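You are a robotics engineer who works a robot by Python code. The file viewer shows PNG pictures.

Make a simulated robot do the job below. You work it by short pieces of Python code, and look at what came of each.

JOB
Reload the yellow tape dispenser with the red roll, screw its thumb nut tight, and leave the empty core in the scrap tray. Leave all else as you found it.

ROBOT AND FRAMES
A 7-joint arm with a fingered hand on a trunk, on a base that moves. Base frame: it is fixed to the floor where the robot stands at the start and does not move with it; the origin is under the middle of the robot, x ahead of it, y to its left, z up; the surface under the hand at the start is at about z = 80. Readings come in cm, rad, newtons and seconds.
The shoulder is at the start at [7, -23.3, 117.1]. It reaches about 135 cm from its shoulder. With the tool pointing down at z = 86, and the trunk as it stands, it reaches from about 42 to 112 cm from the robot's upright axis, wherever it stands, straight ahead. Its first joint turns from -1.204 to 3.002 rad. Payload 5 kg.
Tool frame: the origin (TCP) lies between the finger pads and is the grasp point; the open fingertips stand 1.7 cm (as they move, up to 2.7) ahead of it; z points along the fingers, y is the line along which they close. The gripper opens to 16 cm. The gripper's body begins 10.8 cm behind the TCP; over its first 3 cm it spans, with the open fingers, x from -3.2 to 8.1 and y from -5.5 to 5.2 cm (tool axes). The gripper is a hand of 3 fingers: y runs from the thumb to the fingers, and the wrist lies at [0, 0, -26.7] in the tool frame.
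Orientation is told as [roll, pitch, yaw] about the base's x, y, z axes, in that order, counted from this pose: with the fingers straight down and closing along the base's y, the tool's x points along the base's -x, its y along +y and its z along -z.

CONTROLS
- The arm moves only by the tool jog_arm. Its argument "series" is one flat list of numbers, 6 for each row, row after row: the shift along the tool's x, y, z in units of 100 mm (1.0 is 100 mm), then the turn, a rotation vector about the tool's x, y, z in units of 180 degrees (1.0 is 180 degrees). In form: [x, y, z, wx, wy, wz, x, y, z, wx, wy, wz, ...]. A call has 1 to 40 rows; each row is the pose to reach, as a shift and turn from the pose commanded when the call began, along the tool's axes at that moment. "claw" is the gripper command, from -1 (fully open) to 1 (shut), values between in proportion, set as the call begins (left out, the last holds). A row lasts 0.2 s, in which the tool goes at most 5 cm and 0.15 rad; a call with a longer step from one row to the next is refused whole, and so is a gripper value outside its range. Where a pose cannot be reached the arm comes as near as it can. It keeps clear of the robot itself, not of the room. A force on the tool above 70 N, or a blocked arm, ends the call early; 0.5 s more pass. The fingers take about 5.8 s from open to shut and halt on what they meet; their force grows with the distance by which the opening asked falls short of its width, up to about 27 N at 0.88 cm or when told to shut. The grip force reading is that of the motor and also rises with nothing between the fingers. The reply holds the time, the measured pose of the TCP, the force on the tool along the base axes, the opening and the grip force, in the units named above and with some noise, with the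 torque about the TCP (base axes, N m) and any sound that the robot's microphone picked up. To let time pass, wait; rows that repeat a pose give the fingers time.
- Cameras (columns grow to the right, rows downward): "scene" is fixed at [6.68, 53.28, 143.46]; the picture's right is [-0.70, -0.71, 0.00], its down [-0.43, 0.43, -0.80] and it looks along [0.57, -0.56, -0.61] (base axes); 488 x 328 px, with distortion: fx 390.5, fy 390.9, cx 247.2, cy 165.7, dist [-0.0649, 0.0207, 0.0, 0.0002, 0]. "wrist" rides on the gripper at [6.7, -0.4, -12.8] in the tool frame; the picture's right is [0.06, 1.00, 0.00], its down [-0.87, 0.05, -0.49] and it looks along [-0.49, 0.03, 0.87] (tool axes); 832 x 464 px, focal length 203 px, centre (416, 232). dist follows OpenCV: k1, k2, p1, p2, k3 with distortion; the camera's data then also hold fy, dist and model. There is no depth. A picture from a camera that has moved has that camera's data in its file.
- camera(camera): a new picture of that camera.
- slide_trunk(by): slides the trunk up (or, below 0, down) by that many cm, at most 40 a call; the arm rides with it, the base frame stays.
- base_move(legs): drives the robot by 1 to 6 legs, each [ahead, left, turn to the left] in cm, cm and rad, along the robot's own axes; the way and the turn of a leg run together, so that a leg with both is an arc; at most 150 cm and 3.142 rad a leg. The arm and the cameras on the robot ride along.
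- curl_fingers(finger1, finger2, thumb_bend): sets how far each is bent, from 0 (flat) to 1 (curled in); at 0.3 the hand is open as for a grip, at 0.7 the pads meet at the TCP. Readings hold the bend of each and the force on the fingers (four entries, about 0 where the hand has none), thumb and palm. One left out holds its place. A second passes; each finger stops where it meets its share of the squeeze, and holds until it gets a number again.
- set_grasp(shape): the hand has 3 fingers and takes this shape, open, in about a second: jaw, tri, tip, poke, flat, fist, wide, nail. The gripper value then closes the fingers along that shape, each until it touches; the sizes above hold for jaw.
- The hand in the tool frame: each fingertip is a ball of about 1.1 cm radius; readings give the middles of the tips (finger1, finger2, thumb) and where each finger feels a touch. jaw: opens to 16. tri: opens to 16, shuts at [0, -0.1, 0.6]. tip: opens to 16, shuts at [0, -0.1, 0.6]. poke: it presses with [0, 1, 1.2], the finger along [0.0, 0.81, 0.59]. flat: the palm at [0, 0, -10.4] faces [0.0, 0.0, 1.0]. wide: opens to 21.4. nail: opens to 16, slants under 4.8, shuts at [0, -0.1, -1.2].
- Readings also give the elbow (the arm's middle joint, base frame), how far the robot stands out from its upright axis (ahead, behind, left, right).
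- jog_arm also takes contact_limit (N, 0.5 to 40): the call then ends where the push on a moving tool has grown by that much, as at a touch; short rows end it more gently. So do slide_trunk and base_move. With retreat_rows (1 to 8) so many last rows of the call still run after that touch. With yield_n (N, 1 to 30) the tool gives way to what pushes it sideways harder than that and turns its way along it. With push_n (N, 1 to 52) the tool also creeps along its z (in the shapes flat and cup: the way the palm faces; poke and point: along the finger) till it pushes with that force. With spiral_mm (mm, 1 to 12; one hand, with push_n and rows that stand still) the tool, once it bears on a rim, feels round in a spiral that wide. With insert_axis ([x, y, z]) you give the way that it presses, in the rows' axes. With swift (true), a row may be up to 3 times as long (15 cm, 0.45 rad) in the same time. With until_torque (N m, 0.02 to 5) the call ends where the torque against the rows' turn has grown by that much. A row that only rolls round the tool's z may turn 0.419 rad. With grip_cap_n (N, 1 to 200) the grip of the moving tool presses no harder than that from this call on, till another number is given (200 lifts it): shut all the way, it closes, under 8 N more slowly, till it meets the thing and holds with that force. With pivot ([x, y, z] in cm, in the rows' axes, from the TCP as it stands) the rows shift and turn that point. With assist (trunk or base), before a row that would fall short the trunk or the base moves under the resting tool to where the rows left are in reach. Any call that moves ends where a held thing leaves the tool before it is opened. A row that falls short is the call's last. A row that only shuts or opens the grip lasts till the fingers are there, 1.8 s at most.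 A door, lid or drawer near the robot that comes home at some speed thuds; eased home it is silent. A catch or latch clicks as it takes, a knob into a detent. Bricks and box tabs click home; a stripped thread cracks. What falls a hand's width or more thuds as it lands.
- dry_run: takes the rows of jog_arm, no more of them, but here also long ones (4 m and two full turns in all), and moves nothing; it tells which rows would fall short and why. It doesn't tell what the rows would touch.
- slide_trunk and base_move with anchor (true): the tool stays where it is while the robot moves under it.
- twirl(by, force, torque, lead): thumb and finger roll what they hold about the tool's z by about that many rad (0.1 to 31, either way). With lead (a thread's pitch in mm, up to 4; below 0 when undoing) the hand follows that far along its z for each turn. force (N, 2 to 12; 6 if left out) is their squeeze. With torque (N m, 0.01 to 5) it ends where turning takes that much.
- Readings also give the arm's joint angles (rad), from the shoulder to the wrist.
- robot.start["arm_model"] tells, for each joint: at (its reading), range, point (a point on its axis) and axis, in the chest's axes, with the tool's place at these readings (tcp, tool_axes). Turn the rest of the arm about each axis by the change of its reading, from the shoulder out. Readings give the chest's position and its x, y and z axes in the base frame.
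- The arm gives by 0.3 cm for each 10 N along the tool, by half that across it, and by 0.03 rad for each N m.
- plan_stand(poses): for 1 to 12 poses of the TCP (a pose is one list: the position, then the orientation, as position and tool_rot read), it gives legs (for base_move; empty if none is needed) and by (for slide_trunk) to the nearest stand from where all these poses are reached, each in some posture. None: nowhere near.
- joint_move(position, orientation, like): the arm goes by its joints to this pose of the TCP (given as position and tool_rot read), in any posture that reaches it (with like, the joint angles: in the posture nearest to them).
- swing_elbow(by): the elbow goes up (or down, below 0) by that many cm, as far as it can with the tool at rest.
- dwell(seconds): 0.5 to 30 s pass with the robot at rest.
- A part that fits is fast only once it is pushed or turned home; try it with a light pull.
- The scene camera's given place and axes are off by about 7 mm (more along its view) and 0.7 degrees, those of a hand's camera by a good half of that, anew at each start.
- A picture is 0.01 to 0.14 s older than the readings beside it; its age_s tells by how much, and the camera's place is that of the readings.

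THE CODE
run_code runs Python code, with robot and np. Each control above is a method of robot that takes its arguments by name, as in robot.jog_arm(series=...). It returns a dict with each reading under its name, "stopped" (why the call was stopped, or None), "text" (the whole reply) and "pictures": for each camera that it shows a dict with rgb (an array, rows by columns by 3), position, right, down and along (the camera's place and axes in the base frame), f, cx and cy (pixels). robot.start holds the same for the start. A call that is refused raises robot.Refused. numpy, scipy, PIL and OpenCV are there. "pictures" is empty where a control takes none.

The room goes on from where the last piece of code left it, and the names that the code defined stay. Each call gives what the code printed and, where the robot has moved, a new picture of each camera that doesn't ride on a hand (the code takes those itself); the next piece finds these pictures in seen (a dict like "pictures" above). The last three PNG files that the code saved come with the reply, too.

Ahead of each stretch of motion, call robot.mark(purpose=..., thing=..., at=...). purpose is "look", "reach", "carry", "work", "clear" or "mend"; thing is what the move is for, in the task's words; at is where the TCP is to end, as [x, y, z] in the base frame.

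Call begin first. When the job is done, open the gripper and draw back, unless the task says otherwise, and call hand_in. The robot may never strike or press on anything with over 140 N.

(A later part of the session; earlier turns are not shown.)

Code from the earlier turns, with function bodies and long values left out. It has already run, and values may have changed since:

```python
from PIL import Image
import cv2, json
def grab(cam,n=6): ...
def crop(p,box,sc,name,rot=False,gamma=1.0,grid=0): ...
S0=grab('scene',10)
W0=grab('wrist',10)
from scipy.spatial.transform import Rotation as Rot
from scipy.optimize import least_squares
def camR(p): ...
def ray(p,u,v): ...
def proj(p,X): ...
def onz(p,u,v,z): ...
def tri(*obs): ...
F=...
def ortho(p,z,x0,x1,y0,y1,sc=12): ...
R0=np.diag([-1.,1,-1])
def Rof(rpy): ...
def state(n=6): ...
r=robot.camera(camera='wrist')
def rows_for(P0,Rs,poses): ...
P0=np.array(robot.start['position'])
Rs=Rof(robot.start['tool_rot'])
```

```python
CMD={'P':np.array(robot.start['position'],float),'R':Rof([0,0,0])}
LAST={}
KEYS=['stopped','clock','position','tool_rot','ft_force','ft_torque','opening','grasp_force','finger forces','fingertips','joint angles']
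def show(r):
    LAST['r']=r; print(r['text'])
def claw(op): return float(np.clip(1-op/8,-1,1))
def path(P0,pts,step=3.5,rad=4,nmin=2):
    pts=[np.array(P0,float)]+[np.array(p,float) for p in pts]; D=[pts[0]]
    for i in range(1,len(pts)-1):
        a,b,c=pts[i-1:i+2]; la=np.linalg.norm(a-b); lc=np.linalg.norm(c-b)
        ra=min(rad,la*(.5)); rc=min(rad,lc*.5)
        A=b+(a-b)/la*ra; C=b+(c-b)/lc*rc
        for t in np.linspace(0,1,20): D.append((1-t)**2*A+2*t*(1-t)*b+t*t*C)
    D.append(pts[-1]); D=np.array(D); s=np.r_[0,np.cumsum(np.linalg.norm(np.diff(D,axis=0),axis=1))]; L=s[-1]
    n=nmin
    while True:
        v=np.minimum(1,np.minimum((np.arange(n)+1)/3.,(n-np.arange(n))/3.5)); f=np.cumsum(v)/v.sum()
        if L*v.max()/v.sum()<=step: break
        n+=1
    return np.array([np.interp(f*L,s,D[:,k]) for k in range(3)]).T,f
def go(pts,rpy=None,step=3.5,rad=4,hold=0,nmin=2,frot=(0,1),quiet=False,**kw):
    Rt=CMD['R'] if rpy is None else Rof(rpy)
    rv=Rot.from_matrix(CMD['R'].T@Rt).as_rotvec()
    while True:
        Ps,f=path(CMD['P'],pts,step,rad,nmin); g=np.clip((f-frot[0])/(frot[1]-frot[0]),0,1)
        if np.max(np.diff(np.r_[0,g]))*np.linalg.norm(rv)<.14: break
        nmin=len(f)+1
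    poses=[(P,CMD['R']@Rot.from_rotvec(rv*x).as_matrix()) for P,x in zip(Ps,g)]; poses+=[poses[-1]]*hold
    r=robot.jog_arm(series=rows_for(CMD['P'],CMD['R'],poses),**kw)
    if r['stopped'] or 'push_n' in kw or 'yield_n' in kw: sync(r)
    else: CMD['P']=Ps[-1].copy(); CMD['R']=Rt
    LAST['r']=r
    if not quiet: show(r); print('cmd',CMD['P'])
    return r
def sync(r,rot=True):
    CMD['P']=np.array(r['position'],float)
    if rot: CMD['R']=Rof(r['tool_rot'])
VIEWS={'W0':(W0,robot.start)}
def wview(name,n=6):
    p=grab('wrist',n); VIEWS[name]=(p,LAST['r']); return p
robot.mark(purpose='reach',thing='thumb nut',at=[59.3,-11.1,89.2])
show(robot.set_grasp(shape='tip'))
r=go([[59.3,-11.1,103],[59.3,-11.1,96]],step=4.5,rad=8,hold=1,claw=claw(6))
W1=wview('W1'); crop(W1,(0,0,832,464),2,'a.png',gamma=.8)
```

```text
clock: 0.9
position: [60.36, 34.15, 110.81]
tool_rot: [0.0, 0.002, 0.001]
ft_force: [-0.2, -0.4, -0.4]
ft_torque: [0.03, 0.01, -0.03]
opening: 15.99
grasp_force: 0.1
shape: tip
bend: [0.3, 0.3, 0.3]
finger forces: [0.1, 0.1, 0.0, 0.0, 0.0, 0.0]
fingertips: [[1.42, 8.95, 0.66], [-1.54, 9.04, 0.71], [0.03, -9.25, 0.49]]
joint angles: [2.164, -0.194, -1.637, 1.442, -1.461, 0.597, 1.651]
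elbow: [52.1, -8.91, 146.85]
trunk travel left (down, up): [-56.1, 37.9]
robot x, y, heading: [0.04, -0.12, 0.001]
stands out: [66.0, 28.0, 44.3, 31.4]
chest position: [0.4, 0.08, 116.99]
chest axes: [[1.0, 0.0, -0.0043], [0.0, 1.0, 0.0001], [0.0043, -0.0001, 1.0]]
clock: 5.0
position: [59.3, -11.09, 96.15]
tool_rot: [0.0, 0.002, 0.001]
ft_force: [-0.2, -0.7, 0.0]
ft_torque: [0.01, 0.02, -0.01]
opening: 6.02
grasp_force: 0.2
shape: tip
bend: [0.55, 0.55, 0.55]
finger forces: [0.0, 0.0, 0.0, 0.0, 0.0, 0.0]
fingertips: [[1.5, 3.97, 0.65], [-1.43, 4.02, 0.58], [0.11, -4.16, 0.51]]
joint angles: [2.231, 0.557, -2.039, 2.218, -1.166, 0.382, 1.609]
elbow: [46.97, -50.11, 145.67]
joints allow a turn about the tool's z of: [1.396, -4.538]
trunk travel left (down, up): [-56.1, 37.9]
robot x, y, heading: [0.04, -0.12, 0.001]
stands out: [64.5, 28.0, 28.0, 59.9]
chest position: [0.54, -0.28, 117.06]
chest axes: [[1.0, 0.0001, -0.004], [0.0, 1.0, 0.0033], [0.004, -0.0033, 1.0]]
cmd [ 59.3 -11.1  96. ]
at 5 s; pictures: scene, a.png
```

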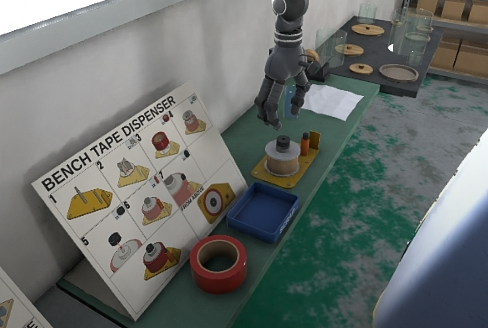

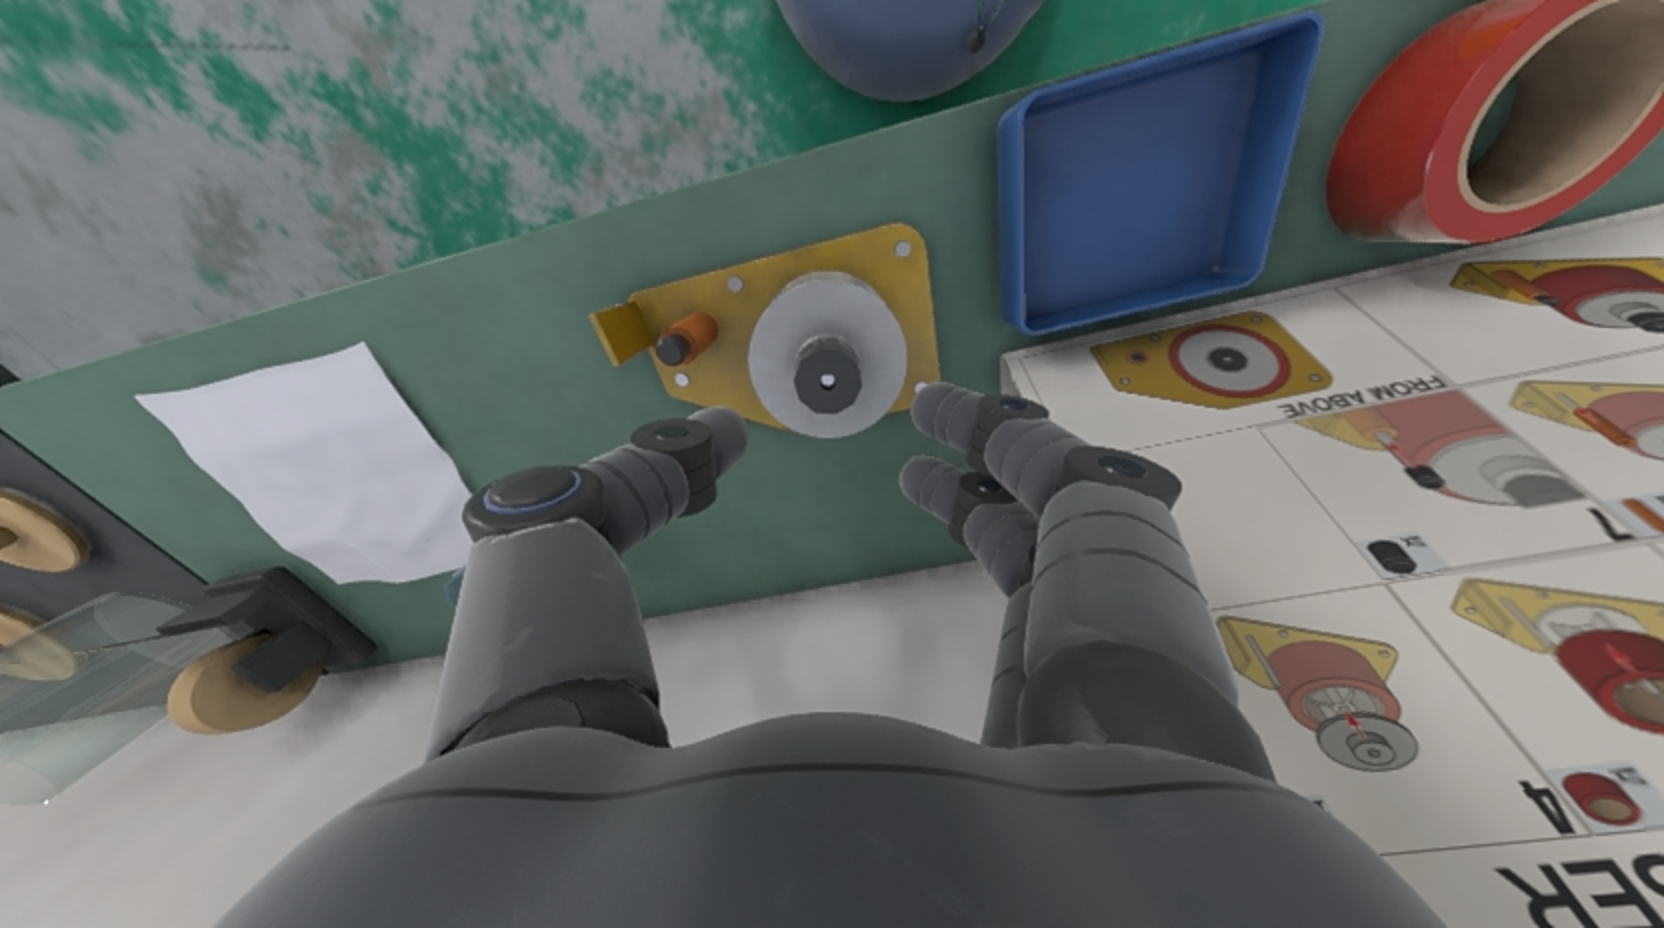

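```python
S1=grab('scene',10)
print({k:v for k,v in W1.items() if k!='rgb'})
crop(W1,(290,105,510,275),7,'a.png',gamma=.7,grid=10)
crop(W1,(385,155,445,225),16,'b.png',gamma=.7,grid=5)
crop(S1,(240,60,335,165),11,'c.png',gamma=.7,grid=10)
print(proj(W1,[[59.28,-11.11,89.2],[53.142,-6.839,80.518],[62.07,-4.187,80.5]]))
def tips(r): return np.array(r['position'])+np.array(r['fingertips'])@Rof(r['tool_rot']).T
print(proj(W1,tips(r)),proj(S1,tips(r)))
```

```text
{'position': array([ 52.73, -11.5 , 108.92]), 'right': array([-0.063,  0.998,  0.003]), 'down': array([0.871, 0.053, 0.489]), 'along': array([ 0.488,  0.033, -0.872]), 'f': 202.9, 'cx': 416.0, 'cy': 232.0, 'age_s': 0.046}
[[415.212 192.964]
 [452.69  124.678]
 [461.461 195.068]]
[[472.859 204.756]
 [466.18  240.559]
 [357.859 217.121]] [[277.971 124.583]
 [268.702 119.862]
 [295.626 110.077]]
at 5 s; pictures: a.png, b.png, c.png
```

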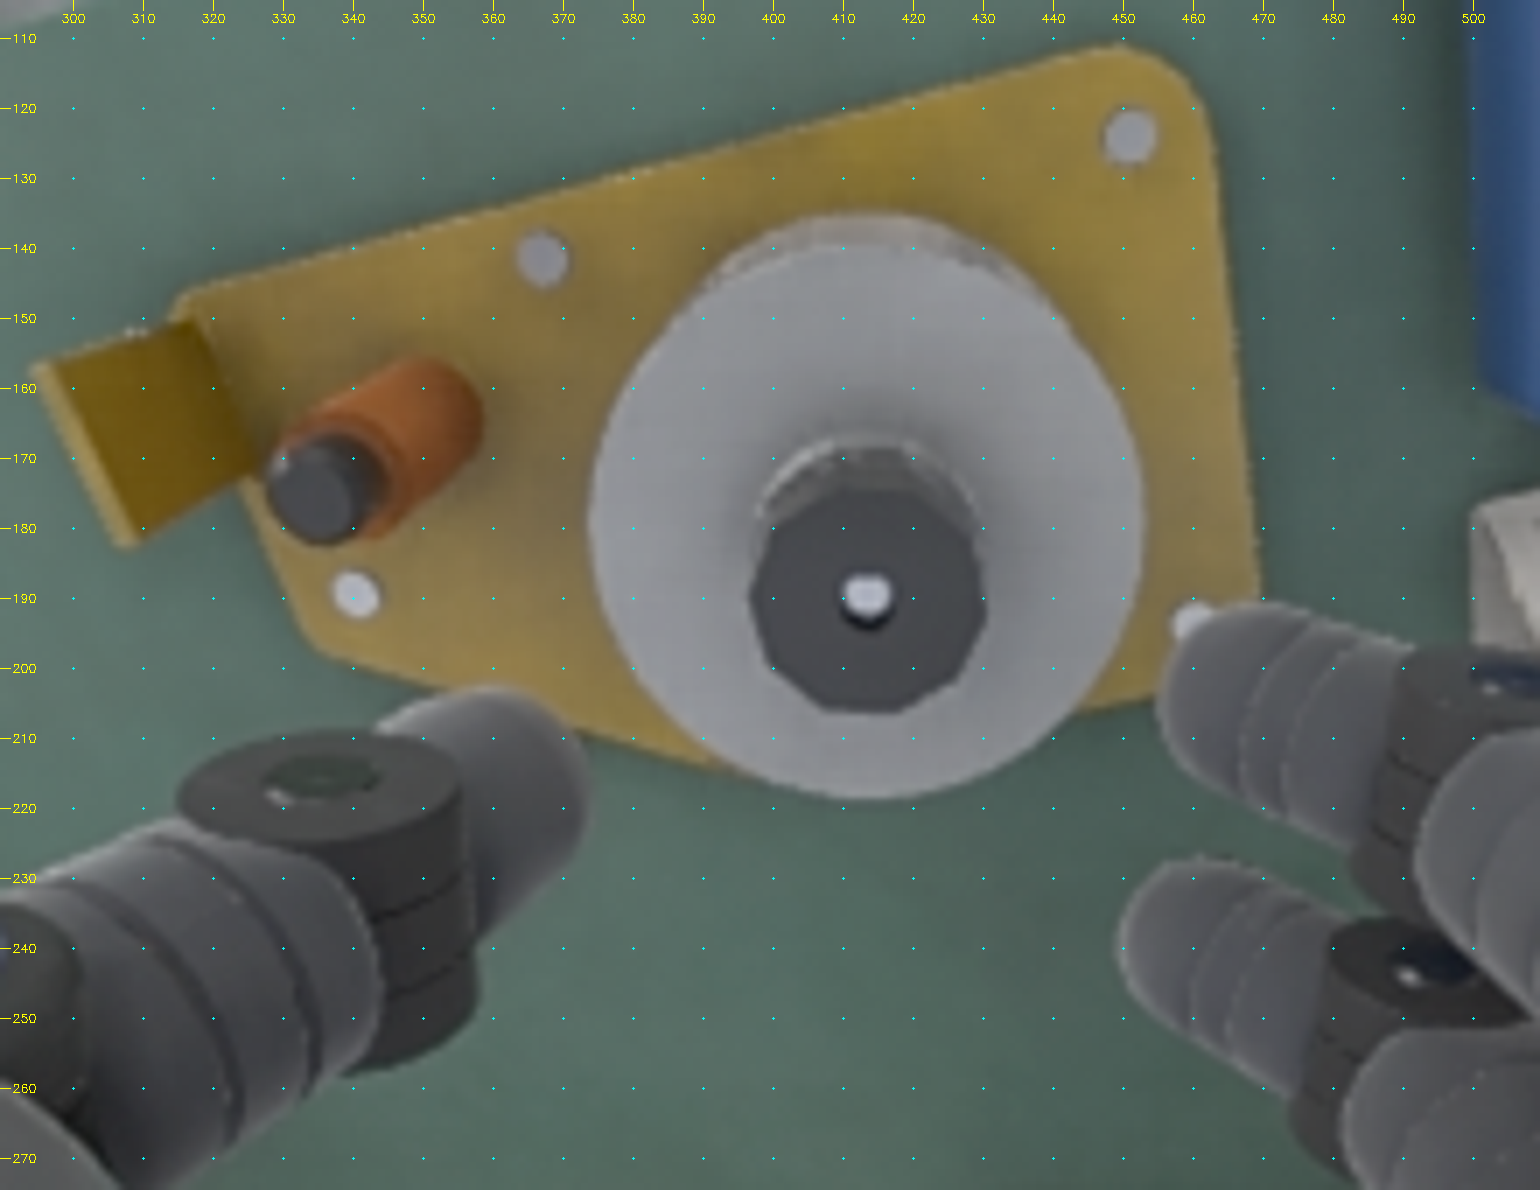

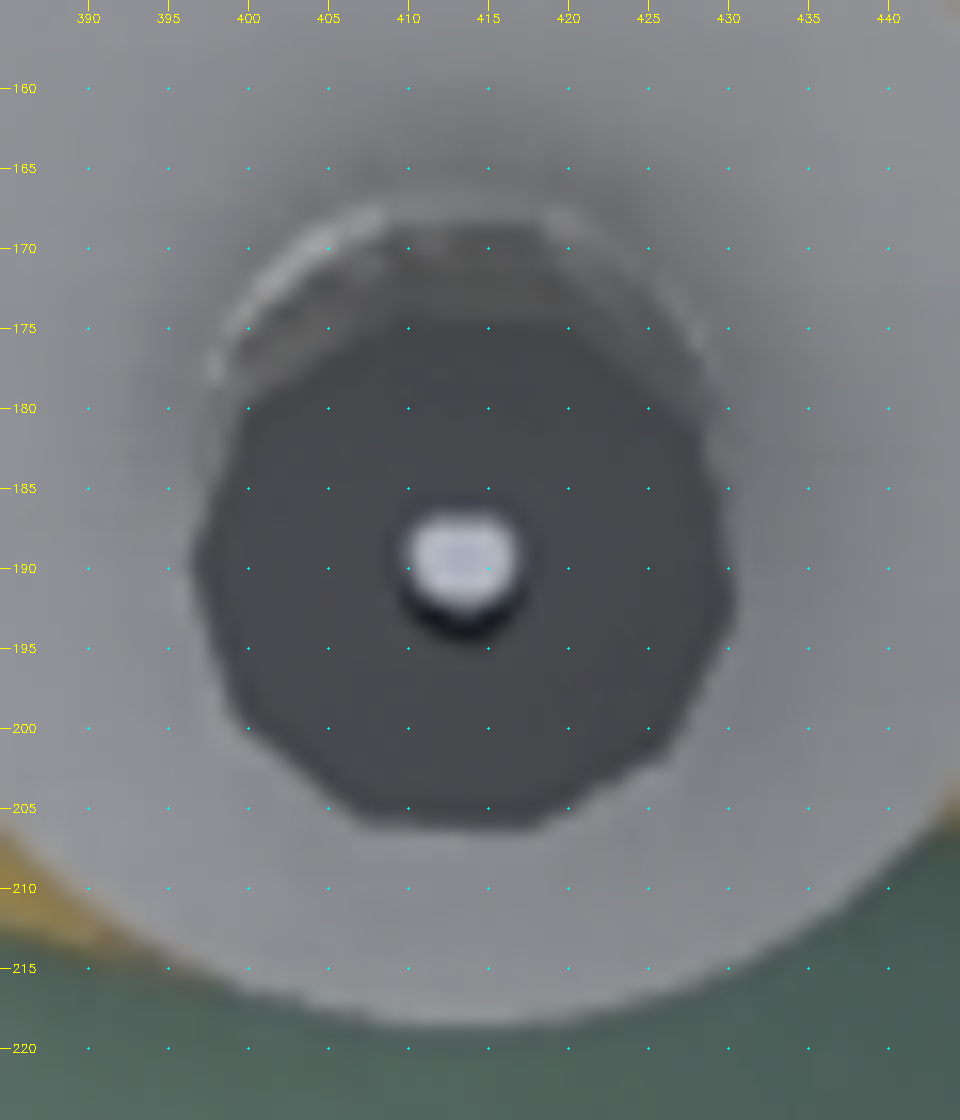

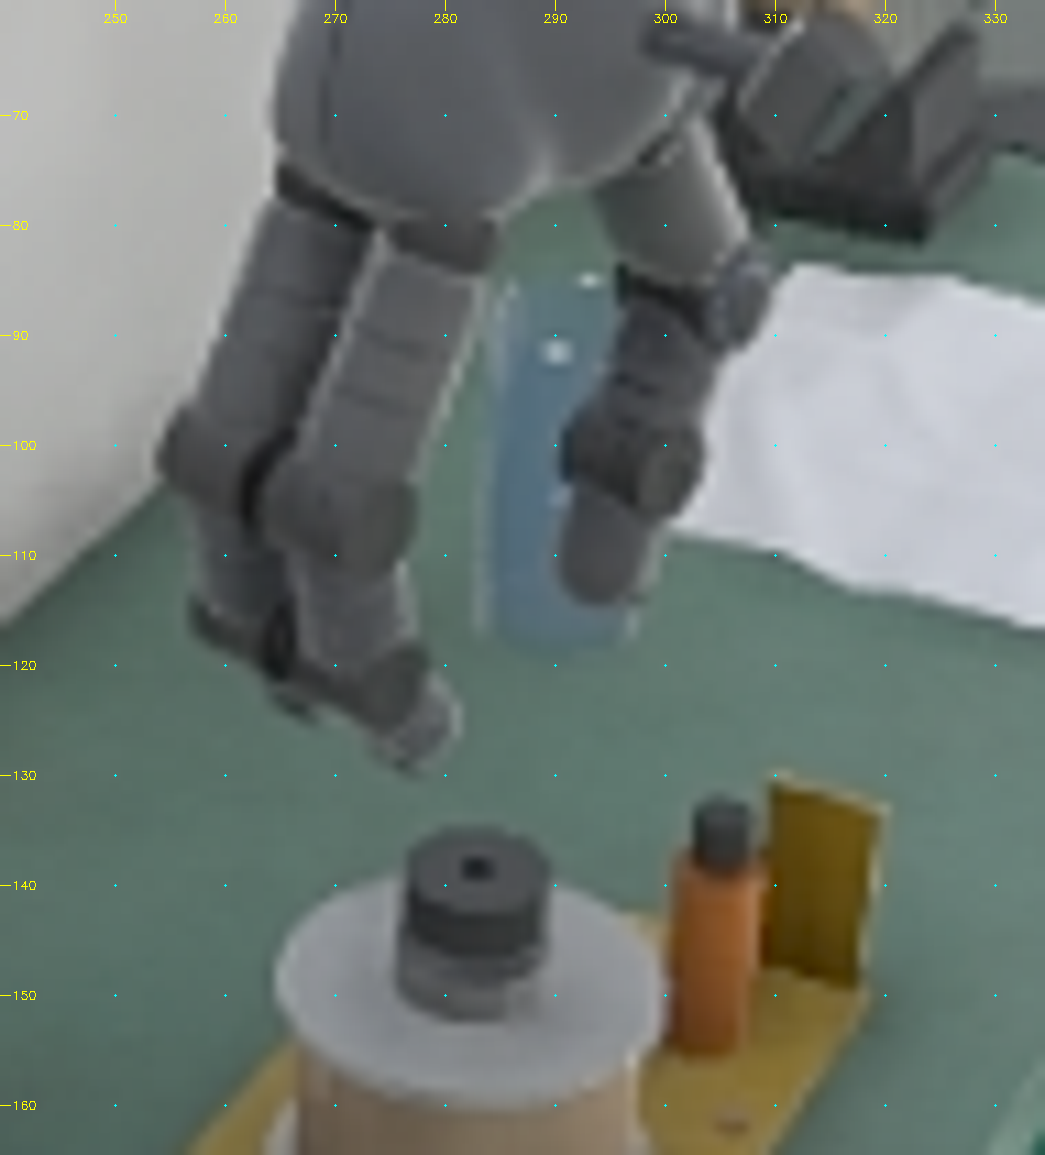

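```python
def corr(p,x,dp=np.zeros(6)):
    q=dict(p); R=camR(p); U,_,Vt=np.linalg.svd(R); R=U@Vt
    q['position']=np.array(p['position'])+R@x[:3]+dp[:3]; R2=Rot.from_rotvec(dp[3:]).as_matrix()@R@Rot.from_rotvec(x[3:]).as_matrix()
    q['right'],q['down'],q['along']=R2.T; q['cx']=p['cx']-.5; q['cy']=p['cy']-.5; return q
OBS={k:{'S':a,'W0':b} for k,(a,b) in F.items() if k!='roll'}
for k,uv in {'nut':(413.5,190.5),'screwA':(451,124),'screwB':(460.2,193.8),'cap':(334.2,175.8),'bl1':(294.5,157),'bl2':(307.3,182.7),'boardBR':(500,177)}.items(): OBS[k]['W1']=uv
OBS['screwC']={'S':(306,161.2),'W1':(367,141.6)}
OBS['paper']={'S':(345.6,120),'W0':(11.5,133.8),'W1':(181,171)}
r1=VIEWS['W1'][1]
nomt=np.array([[1.5,4.03,.62],[-1.5,4.03,.62],[0.03,-4.17,.5]]); T1=np.array(r1['position'])+nomt@Rof(r1['tool_rot']).T
FIX=[('W1',T1[0],(470.8,205.5),1.2),('W1',T1[1],(463.5,240.5),1.2),('W1',T1[2],(358.3,217.5),1.2),('S',T1[0],(277,125.3),.8),('S',T1[2],(294.3,110.6),.8)]
def bundle():
    names=list(OBS); vs=sorted({v for o in OBS.values() for v in o if v!='S'})
    P={v:VIEWS[v][0] for v in vs}; P['S']=S0
    X0=np.array([tri(*[(P[v],*uv) for v,uv in OBS[k].items()])[0] for k in names])
    def un(x):
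        C={v:corr(P[v],x[:6],x[12+6*i:18+6*i]) for i,v in enumerate(vs)}; C['S']=corr(S0,x[6:12]); return C,x[12+6*len(vs):].reshape(-1,3)
    def res(x):
        C,X=un(x); e=[x[:3]/.25,x[3:6]/.005,x[6:9]/.6,x[9:12]/.009]
        for i in range(len(vs)): e+=[x[12+6*i:15+6*i]/.04,x[15+6*i:18+6*i]/.0015]
        for k,Xk in zip(names,X):
            for v,uv in OBS[k].items(): e.append((proj(C[v],Xk)[0]-uv)/(.35 if k.startswith(('nut','screw','stud')) else .8))
        for v,Xk,uv,s in FIX: e.append((proj(C[v],Xk)[0]-uv)/s)
        return np.concatenate(e)
    s=least_squares(res,np.r_[np.zeros(12+6*len(vs)),X0.ravel()],loss='soft_l1'); C,X=un(s.x)
    sd=np.sqrt(np.diag(np.linalg.inv(s.jac.T@s.jac)))[12+6*len(vs):].reshape(-1,3)
    print('cost',s.cost,'w',s.x[:6],'s',s.x[6:12])
    for k,Xk,d in zip(names,X,sd): print(k,Xk,d)
    return s.x[:6],s.x[6:12],C,dict(zip(names,X))
XW,XS,C,PT=bundle()
def circ(c,r,z,n=72):
    t=np.linspace(0,2*np.pi,n); return np.c_[c[0]+r*np.cos(t),c[1]+r*np.sin(t),np.full(n,z)]
def over(p,box,sc,curves,name=None,gamma=.7):
    im=(255*(p['rgb']/255.)**gamma).astype(np.uint8); I=Image.fromarray(im).crop(box); a=np.array(I.resize((I.width*sc,I.height*sc),Image.BICUBIC))
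    cols=[(255,0,0),(0,255,0),(0,128,255),(255,255,0),(255,0,255),(0,255,255),(255,128,0)]
    for i,cv in enumerate(curves):
        for u,v in (proj(p,cv)-box[:2]+.5)*sc: cv2.circle(a,(int(u),int(v)),1,cols[i%7],-1)
    if name: Image.fromarray(a).save(name)
    return a
N=PT['nut']; z=N[2]
cs=[circ(N,1.7,z),circ(N,1.7,z-1.4),circ(N,1.8,z-2.7),circ(N,4.5,z-2.7),circ(N,4.7,z-8.1),circ(N,4.05,z-8.1)]
over(C['S'],(255,125,310,182),16,cs,'a.png');over(C['W0'],(100,95,215,175),10,cs,'b.png');over(C['W1'],(365,125,465,225),9,cs,'c.png')
```

```text
cost 7.381895174939238 w [ 0.007  0.015 -0.376  0.001  0.003  0.004] s [ 0.312 -0.096 -0.327  0.001 -0.003  0.001]
nut [ 59.031 -11.172  89.21 ] [0.099 0.065 0.169]
screwA [52.93  -6.825 80.565] [0.113 0.089 0.175]
screwB [61.891 -4.136 80.519] [0.12  0.096 0.171]
cap [ 58.501 -19.769  87.155] [0.123 0.148 0.248]
bl1 [ 57.013 -24.215  86.044] [0.123 0.199 0.285]
bl2 [ 59.789 -23.353  86.101] [0.133 0.185 0.272]
boardBL [47.129 41.205 80.495] [0.21  0.184 0.461]
boardTL [ 61.996  45.246 105.826] [0.21  0.218 0.341]
boardTR [ 73.989   4.892 105.83 ] [0.483 0.582 0.411]
boardBR [59.108  1.126 80.449] [0.145 0.132 0.205]
screwC [ 55.603 -17.408  80.605] [0.113 0.096 0.248]
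paper [ 60.931 -43.407  80.392] [0.192 0.567 0.488]
at 5 s; pictures: a.png, b.png, c.png
```

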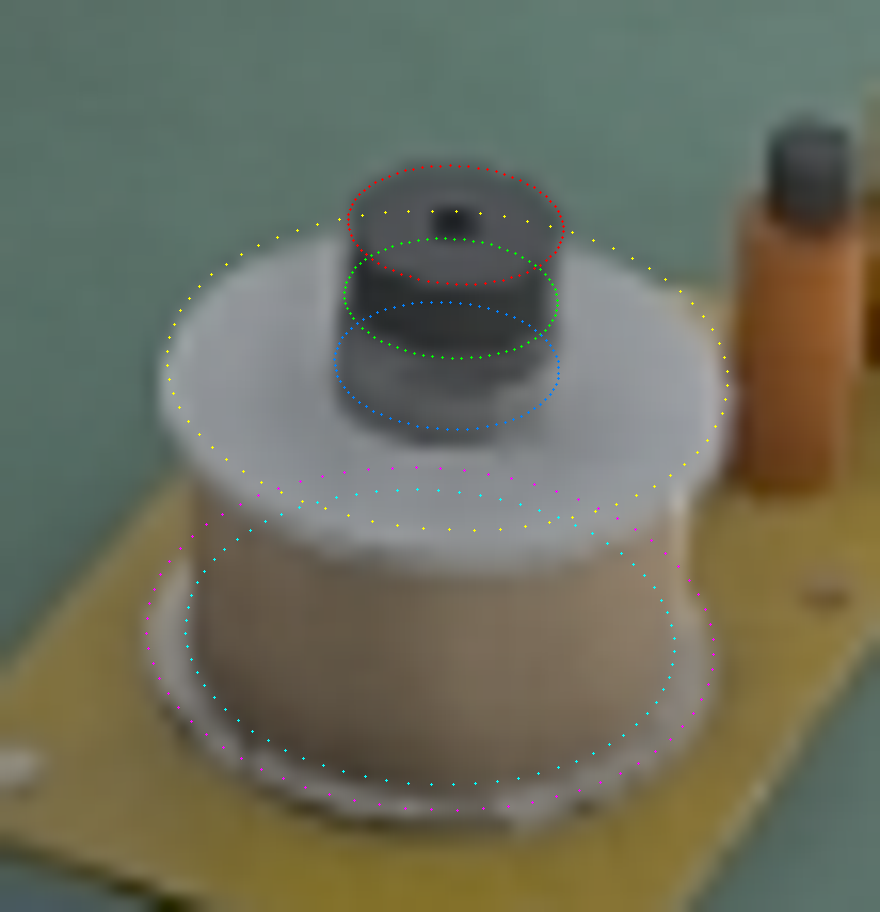

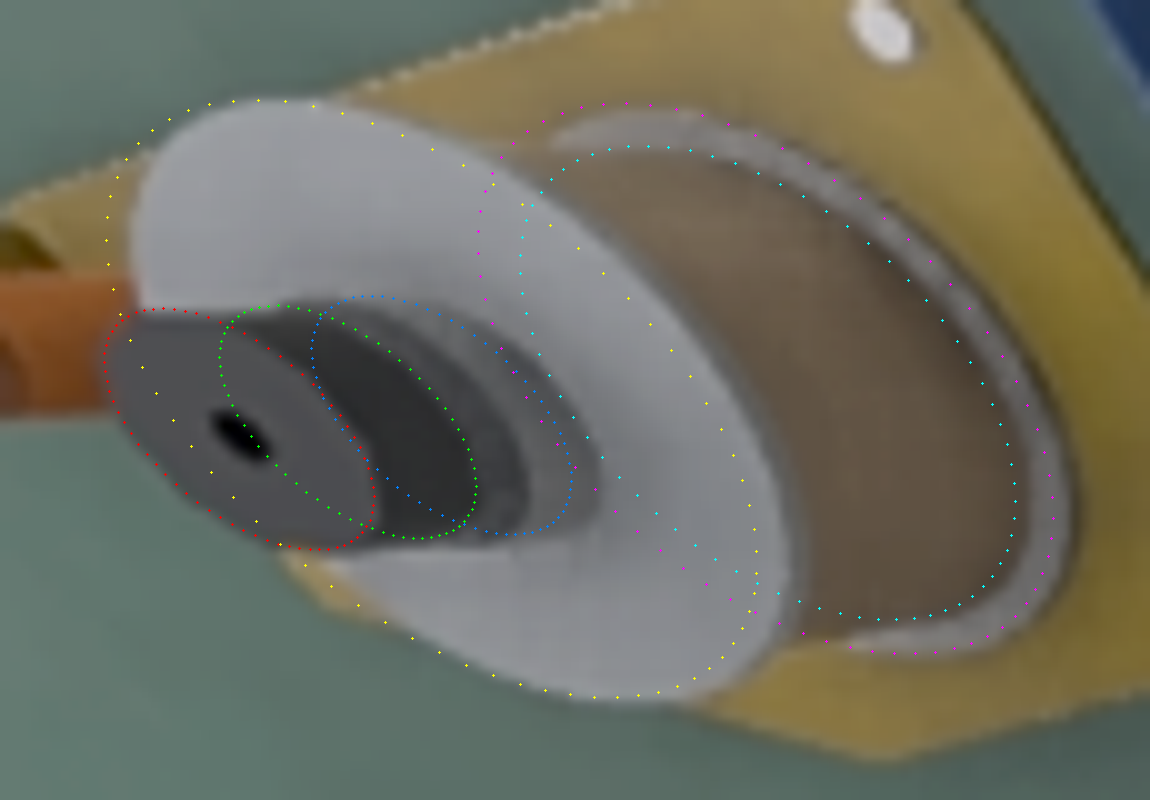

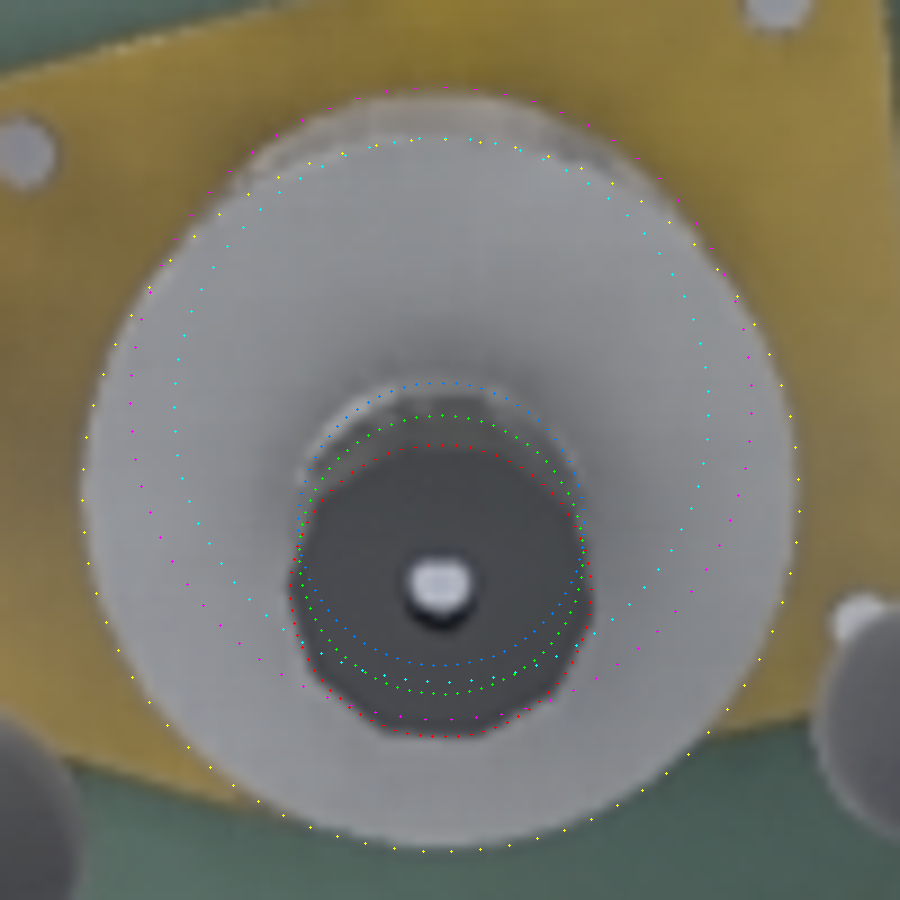

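```python
robot.mark(purpose='reach',thing='thumb nut',at=[59.03,-11.2,89.1])
r=go([[59.03,-11.22,88.97]],step=2,hold=1,claw=claw(4.6))
W2=wview('W2'); c2=corr(W2,XW)
cs=[circ(N,1.7,z),circ(N,1.7,z-1.4),circ(N,1.8,z-3.1),circ(N,4.5,z-3.1),circ(N,.4,z,12)]
over(c2,(330,135,500,285),7,cs,'a.png')
S2=grab('scene'); crop(S2,(250,105,325,180),12,'b.png',gamma=.7,grid=10)
print(proj(c2,N))
```

```text
clock: 6.5
position: [58.93, -11.23, 89.1]
tool_rot: [0.0, 0.002, 0.001]
ft_force: [0.1, 0.5, -0.3]
ft_torque: [-0.02, 0.03, -0.02]
opening: 4.53
grasp_force: 0.1
shape: tip
bend: [0.58, 0.58, 0.59]
finger forces: [0.0, 0.1, 0.1, 0.0, 0.0, 0.1]
fingertips: [[1.53, 3.42, 0.66], [-1.52, 3.37, 0.73], [0.06, -3.52, 0.51]]
joint angles: [2.133, 0.546, -2.082, 2.239, -1.129, 0.251, 1.625]
elbow: [49.98, -49.53, 142.27]
joints allow a turn about the tool's z of: [1.396, -4.712]
trunk travel left (down, up): [-56.1, 37.9]
robot x, y, heading: [0.04, -0.12, 0.001]
stands out: [63.8, 28.0, 28.0, 59.5]
chest position: [0.57, -0.28, 117.07]
chest axes: [[1.0, 0.0, -0.0043], [0.0, 1.0, 0.0033], [0.0043, -0.0033, 1.0]]
cmd [ 59.03 -11.22  88.97]
[[415.693 225.935]]
at 7 s; pictures: scene, a.png, b.png
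```

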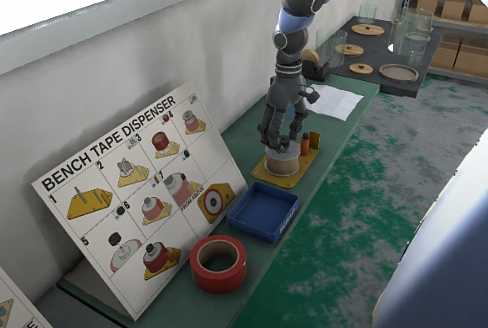

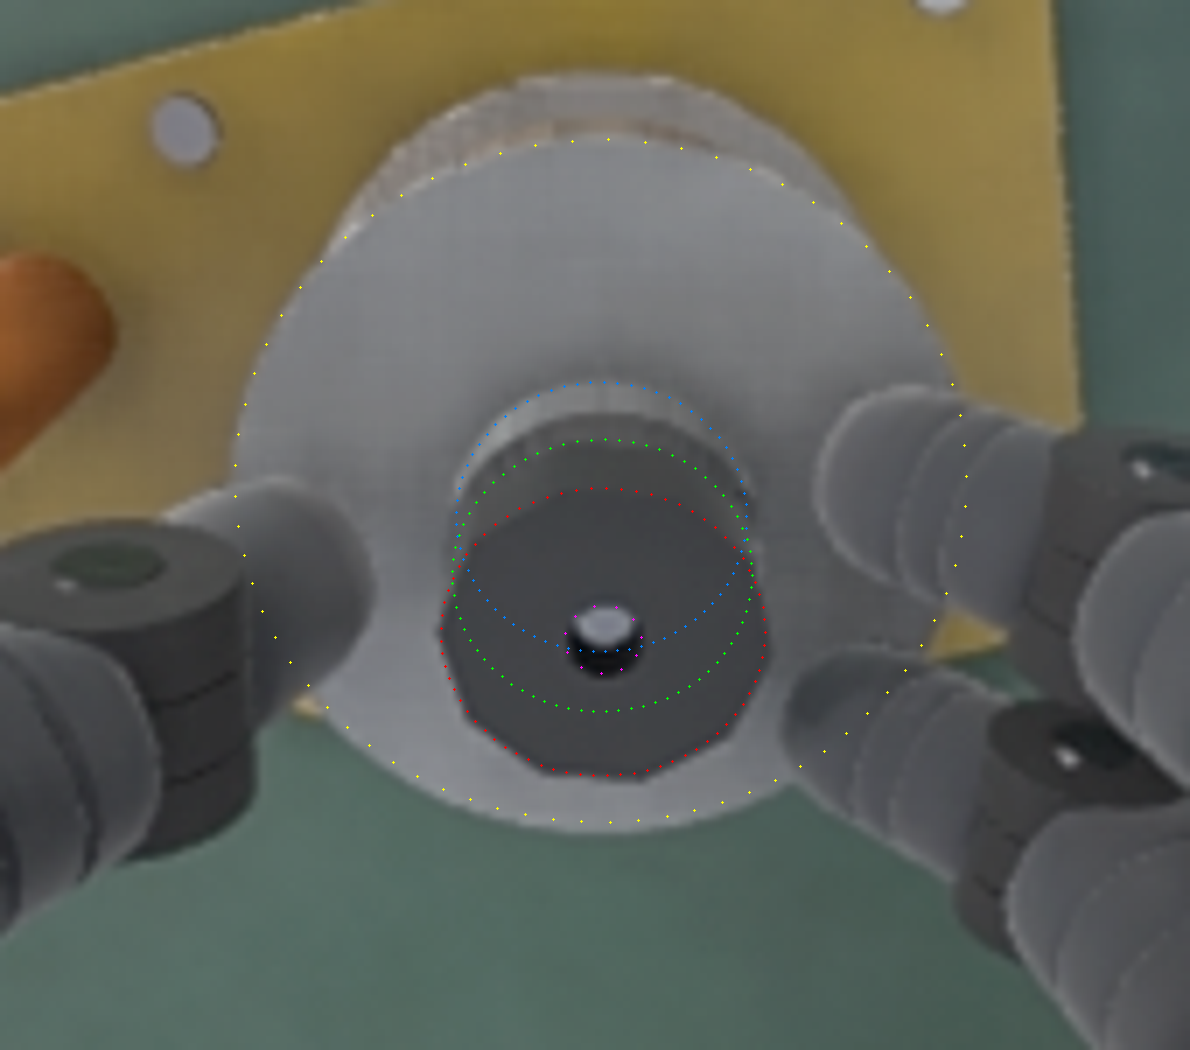

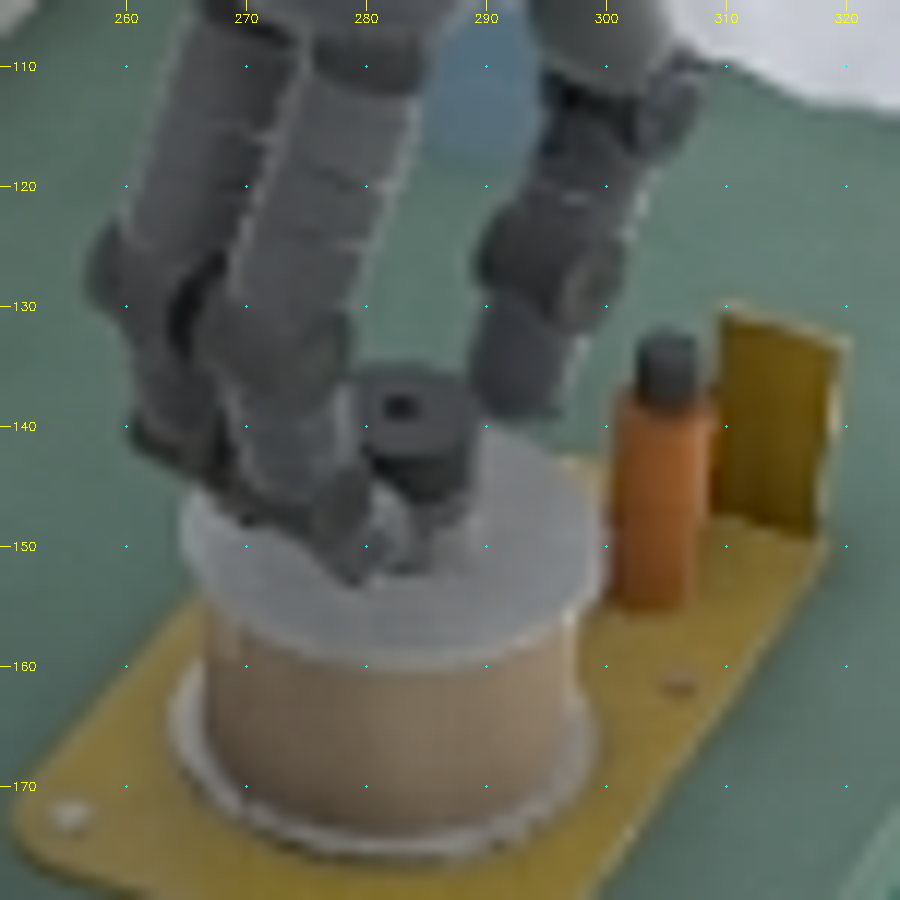

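```python
robot.mark(purpose='work',thing='thumb nut',at=[59.0,-11.2,89.3])
r=robot.twirl(by=-6.28,force=8,lead=-1.25); show(r)
W3=wview('W3'); c3=corr(W3,XW)
over(c3,(330,135,500,285),7,cs,'a.png')
S3=grab('scene'); crop(S3,(250,105,325,180),12,'b.png',gamma=.7,grid=10)
```

```text
clock: 28.2
position: [59.13, -11.16, 89.28]
tool_rot: [-0.001, -0.005, 3.132]
ft_force: [0.3, 0.1, 0.6]
mean force: [-0.05, -0.16, 0.29]
ft_torque: [0.0, -0.04, 0.02]
opening: 3.41
grasp_force: 0.1
shape: tip
bend: [0.61, 0.61, 0.61]
finger forces: [0.1, 0.1, 0.0, 0.1, 0.0, 0.0]
fingertips: [[1.49, 2.8, 0.68], [-1.47, 2.82, 0.63], [0.01, -2.96, 0.6]]
joint angles: [2.04, 0.579, -1.96, 2.227, -1.241, 0.237, -1.524]
elbow: [51.39, -51.17, 138.04]
trunk travel left (down, up): [-56.1, 37.9]
robot x, y, heading: [0.04, -0.12, 0.001]
stands out: [68.1, 28.0, 28.0, 60.7]
chest position: [0.56, -0.29, 117.05]
chest axes: [[1.0, 0.0, -0.0042], [0.0, 1.0, 0.0034], [0.0042, -0.0034, 1.0]]
fingers rolled: -6.283
strokes: 3
at 28 s; pictures: scene, a.png, b.png
```

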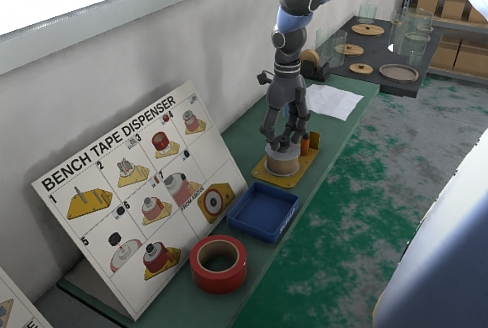

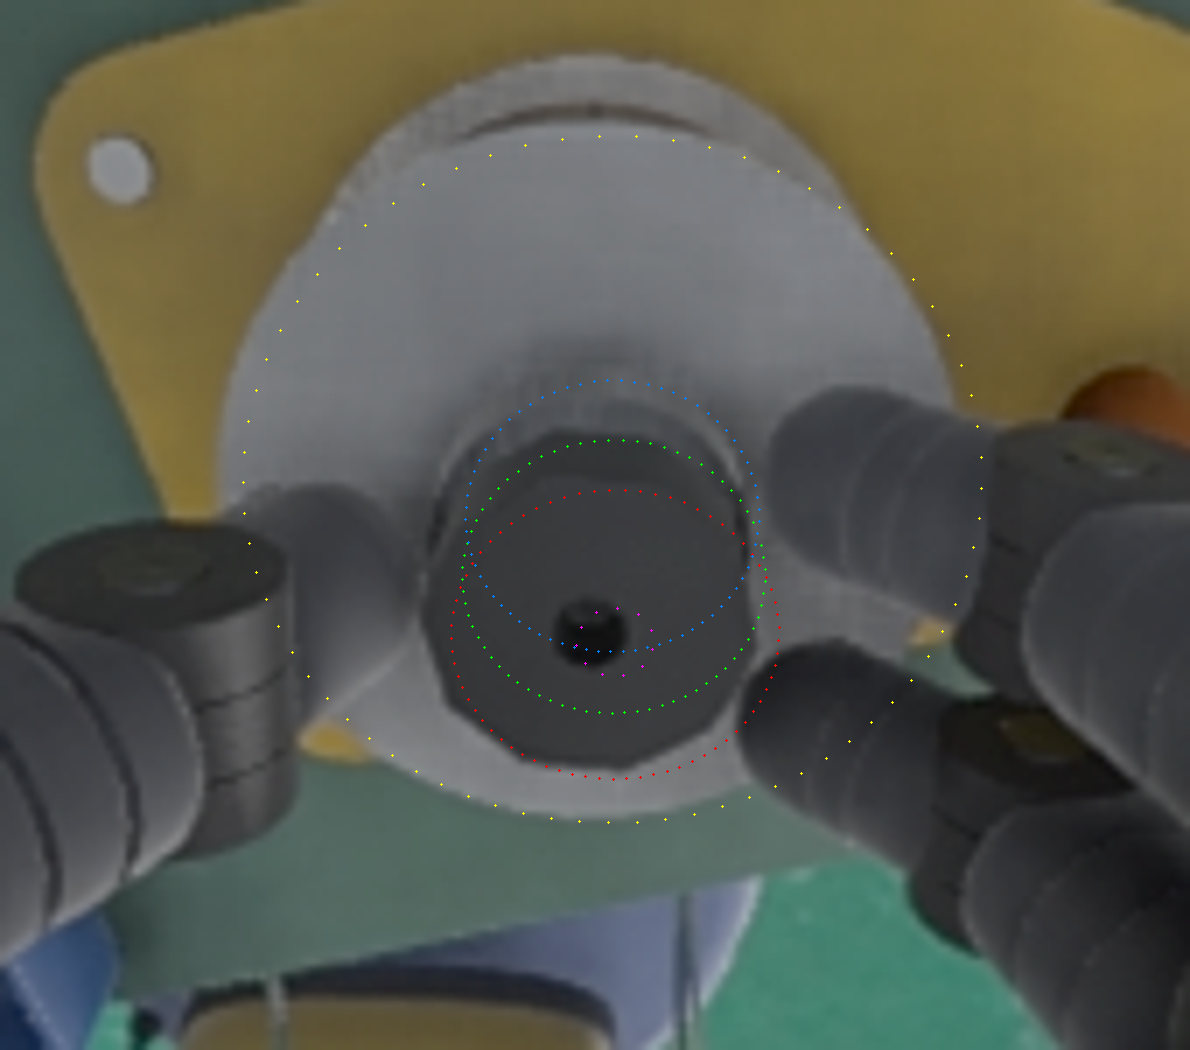

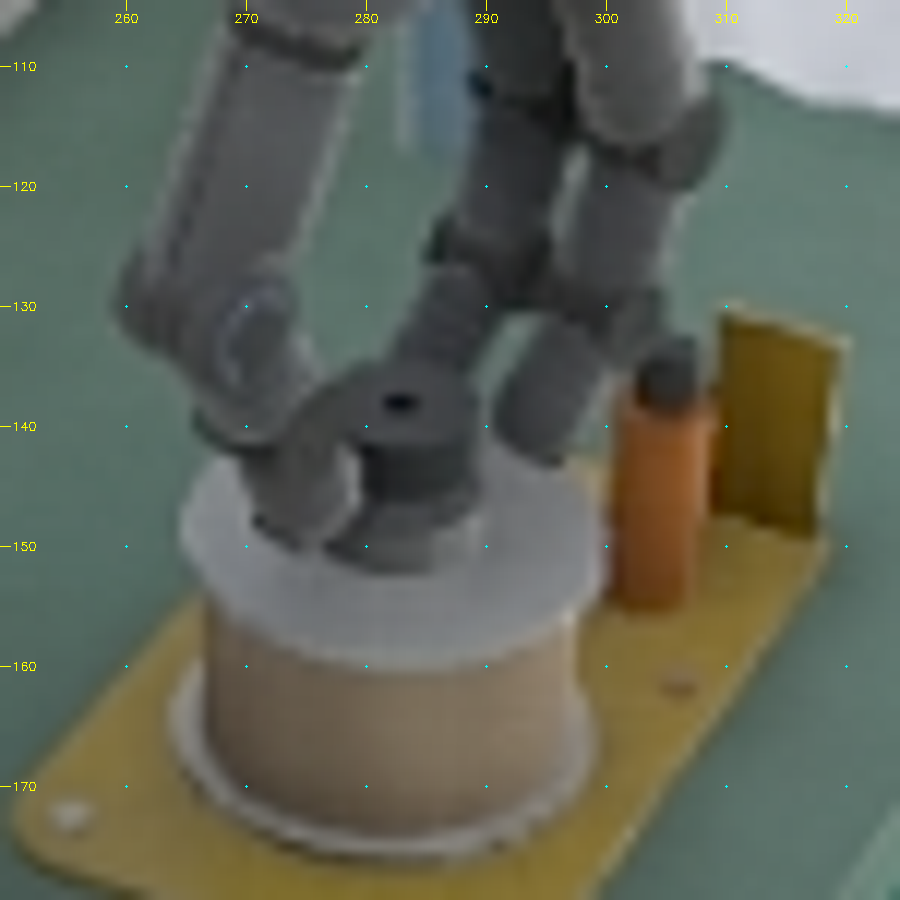

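```python
crop(W2,(220,50,560,280),4,'a.png',gamma=.7,grid=10)
crop(W3,(270,100,610,330),4,'b.png',gamma=.7,grid=10)
def blob(p,uv,R,score):
    u,v=uv
    for it in range(3):
        ys,xs=np.mgrid[int(v-R-1):int(v+R+2),int(u-R-1):int(u+R+2)]
        s=score(p['rgb'][ys,xs].astype(float)); m=(xs-u)**2+(ys-v)**2<=R*R
        lo,hi=np.percentile(s[m],[15,97]); w=np.clip((s-lo)/(hi-lo)*2-.5,0,1)*m
        u,v=(w*xs).sum()/w.sum(),(w*ys).sum()/w.sum()
    return (float(u),float(v))
dark=lambda a:-a.mean(-1)
print(blob(S0,(282.8,138.4),2.8,dark),blob(S2,(282.8,138.4),2.8,dark),blob(S3,(282.8,138.1),2.8,dark))
for nm,c in(('W2',c2),('W3',c3)):
    print(nm,{k:proj(c,PT[k])[0] for k in PT})
```

```text
(282.932005197055, 138.51039411000434) (282.9318413021363, 138.5122075279756) (282.979796222664, 138.24868290258448)
W2 {'nut': array([415.693, 225.935]), 'screwA': array([463.884, 130.919]), 'screwB': array([472.734, 216.258]), 'cap': array([308.093, 202.392]), 'bl1': array([254.235, 176.697]), 'bl2': array([274.46 , 209.615]), 'boardBL': array([994.661,  96.4  ]), 'boardTL': array([3364.415,  923.075]), 'boardTR': array([787.978, 759.38 ]), 'boardBR': array([523.287, 196.246]), 'screwC': array([355.705, 153.161]), 'paper': array([122.505, 188.732])}
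W3 {'nut': array([417.398, 226.323]), 'screwA': array([378.807, 235.01 ]), 'screwB': array([349.192, 158.152]), 'cap': array([518.879, 224.922]), 'bl1': array([555.692, 235.647]), 'bl2': array([559.033, 207.849]), 'boardBL': array([ 14.38 , 256.485]), 'boardTL': array([4539.109,   27.008]), 'boardTR': array([820.964, 388.24 ]), 'boardBR': array([303.203, 182.242]), 'screwC': array([467.341, 219.785]), 'paper': array([709.005, 186.578])}
at 28 s; pictures: a.png, b.png
```

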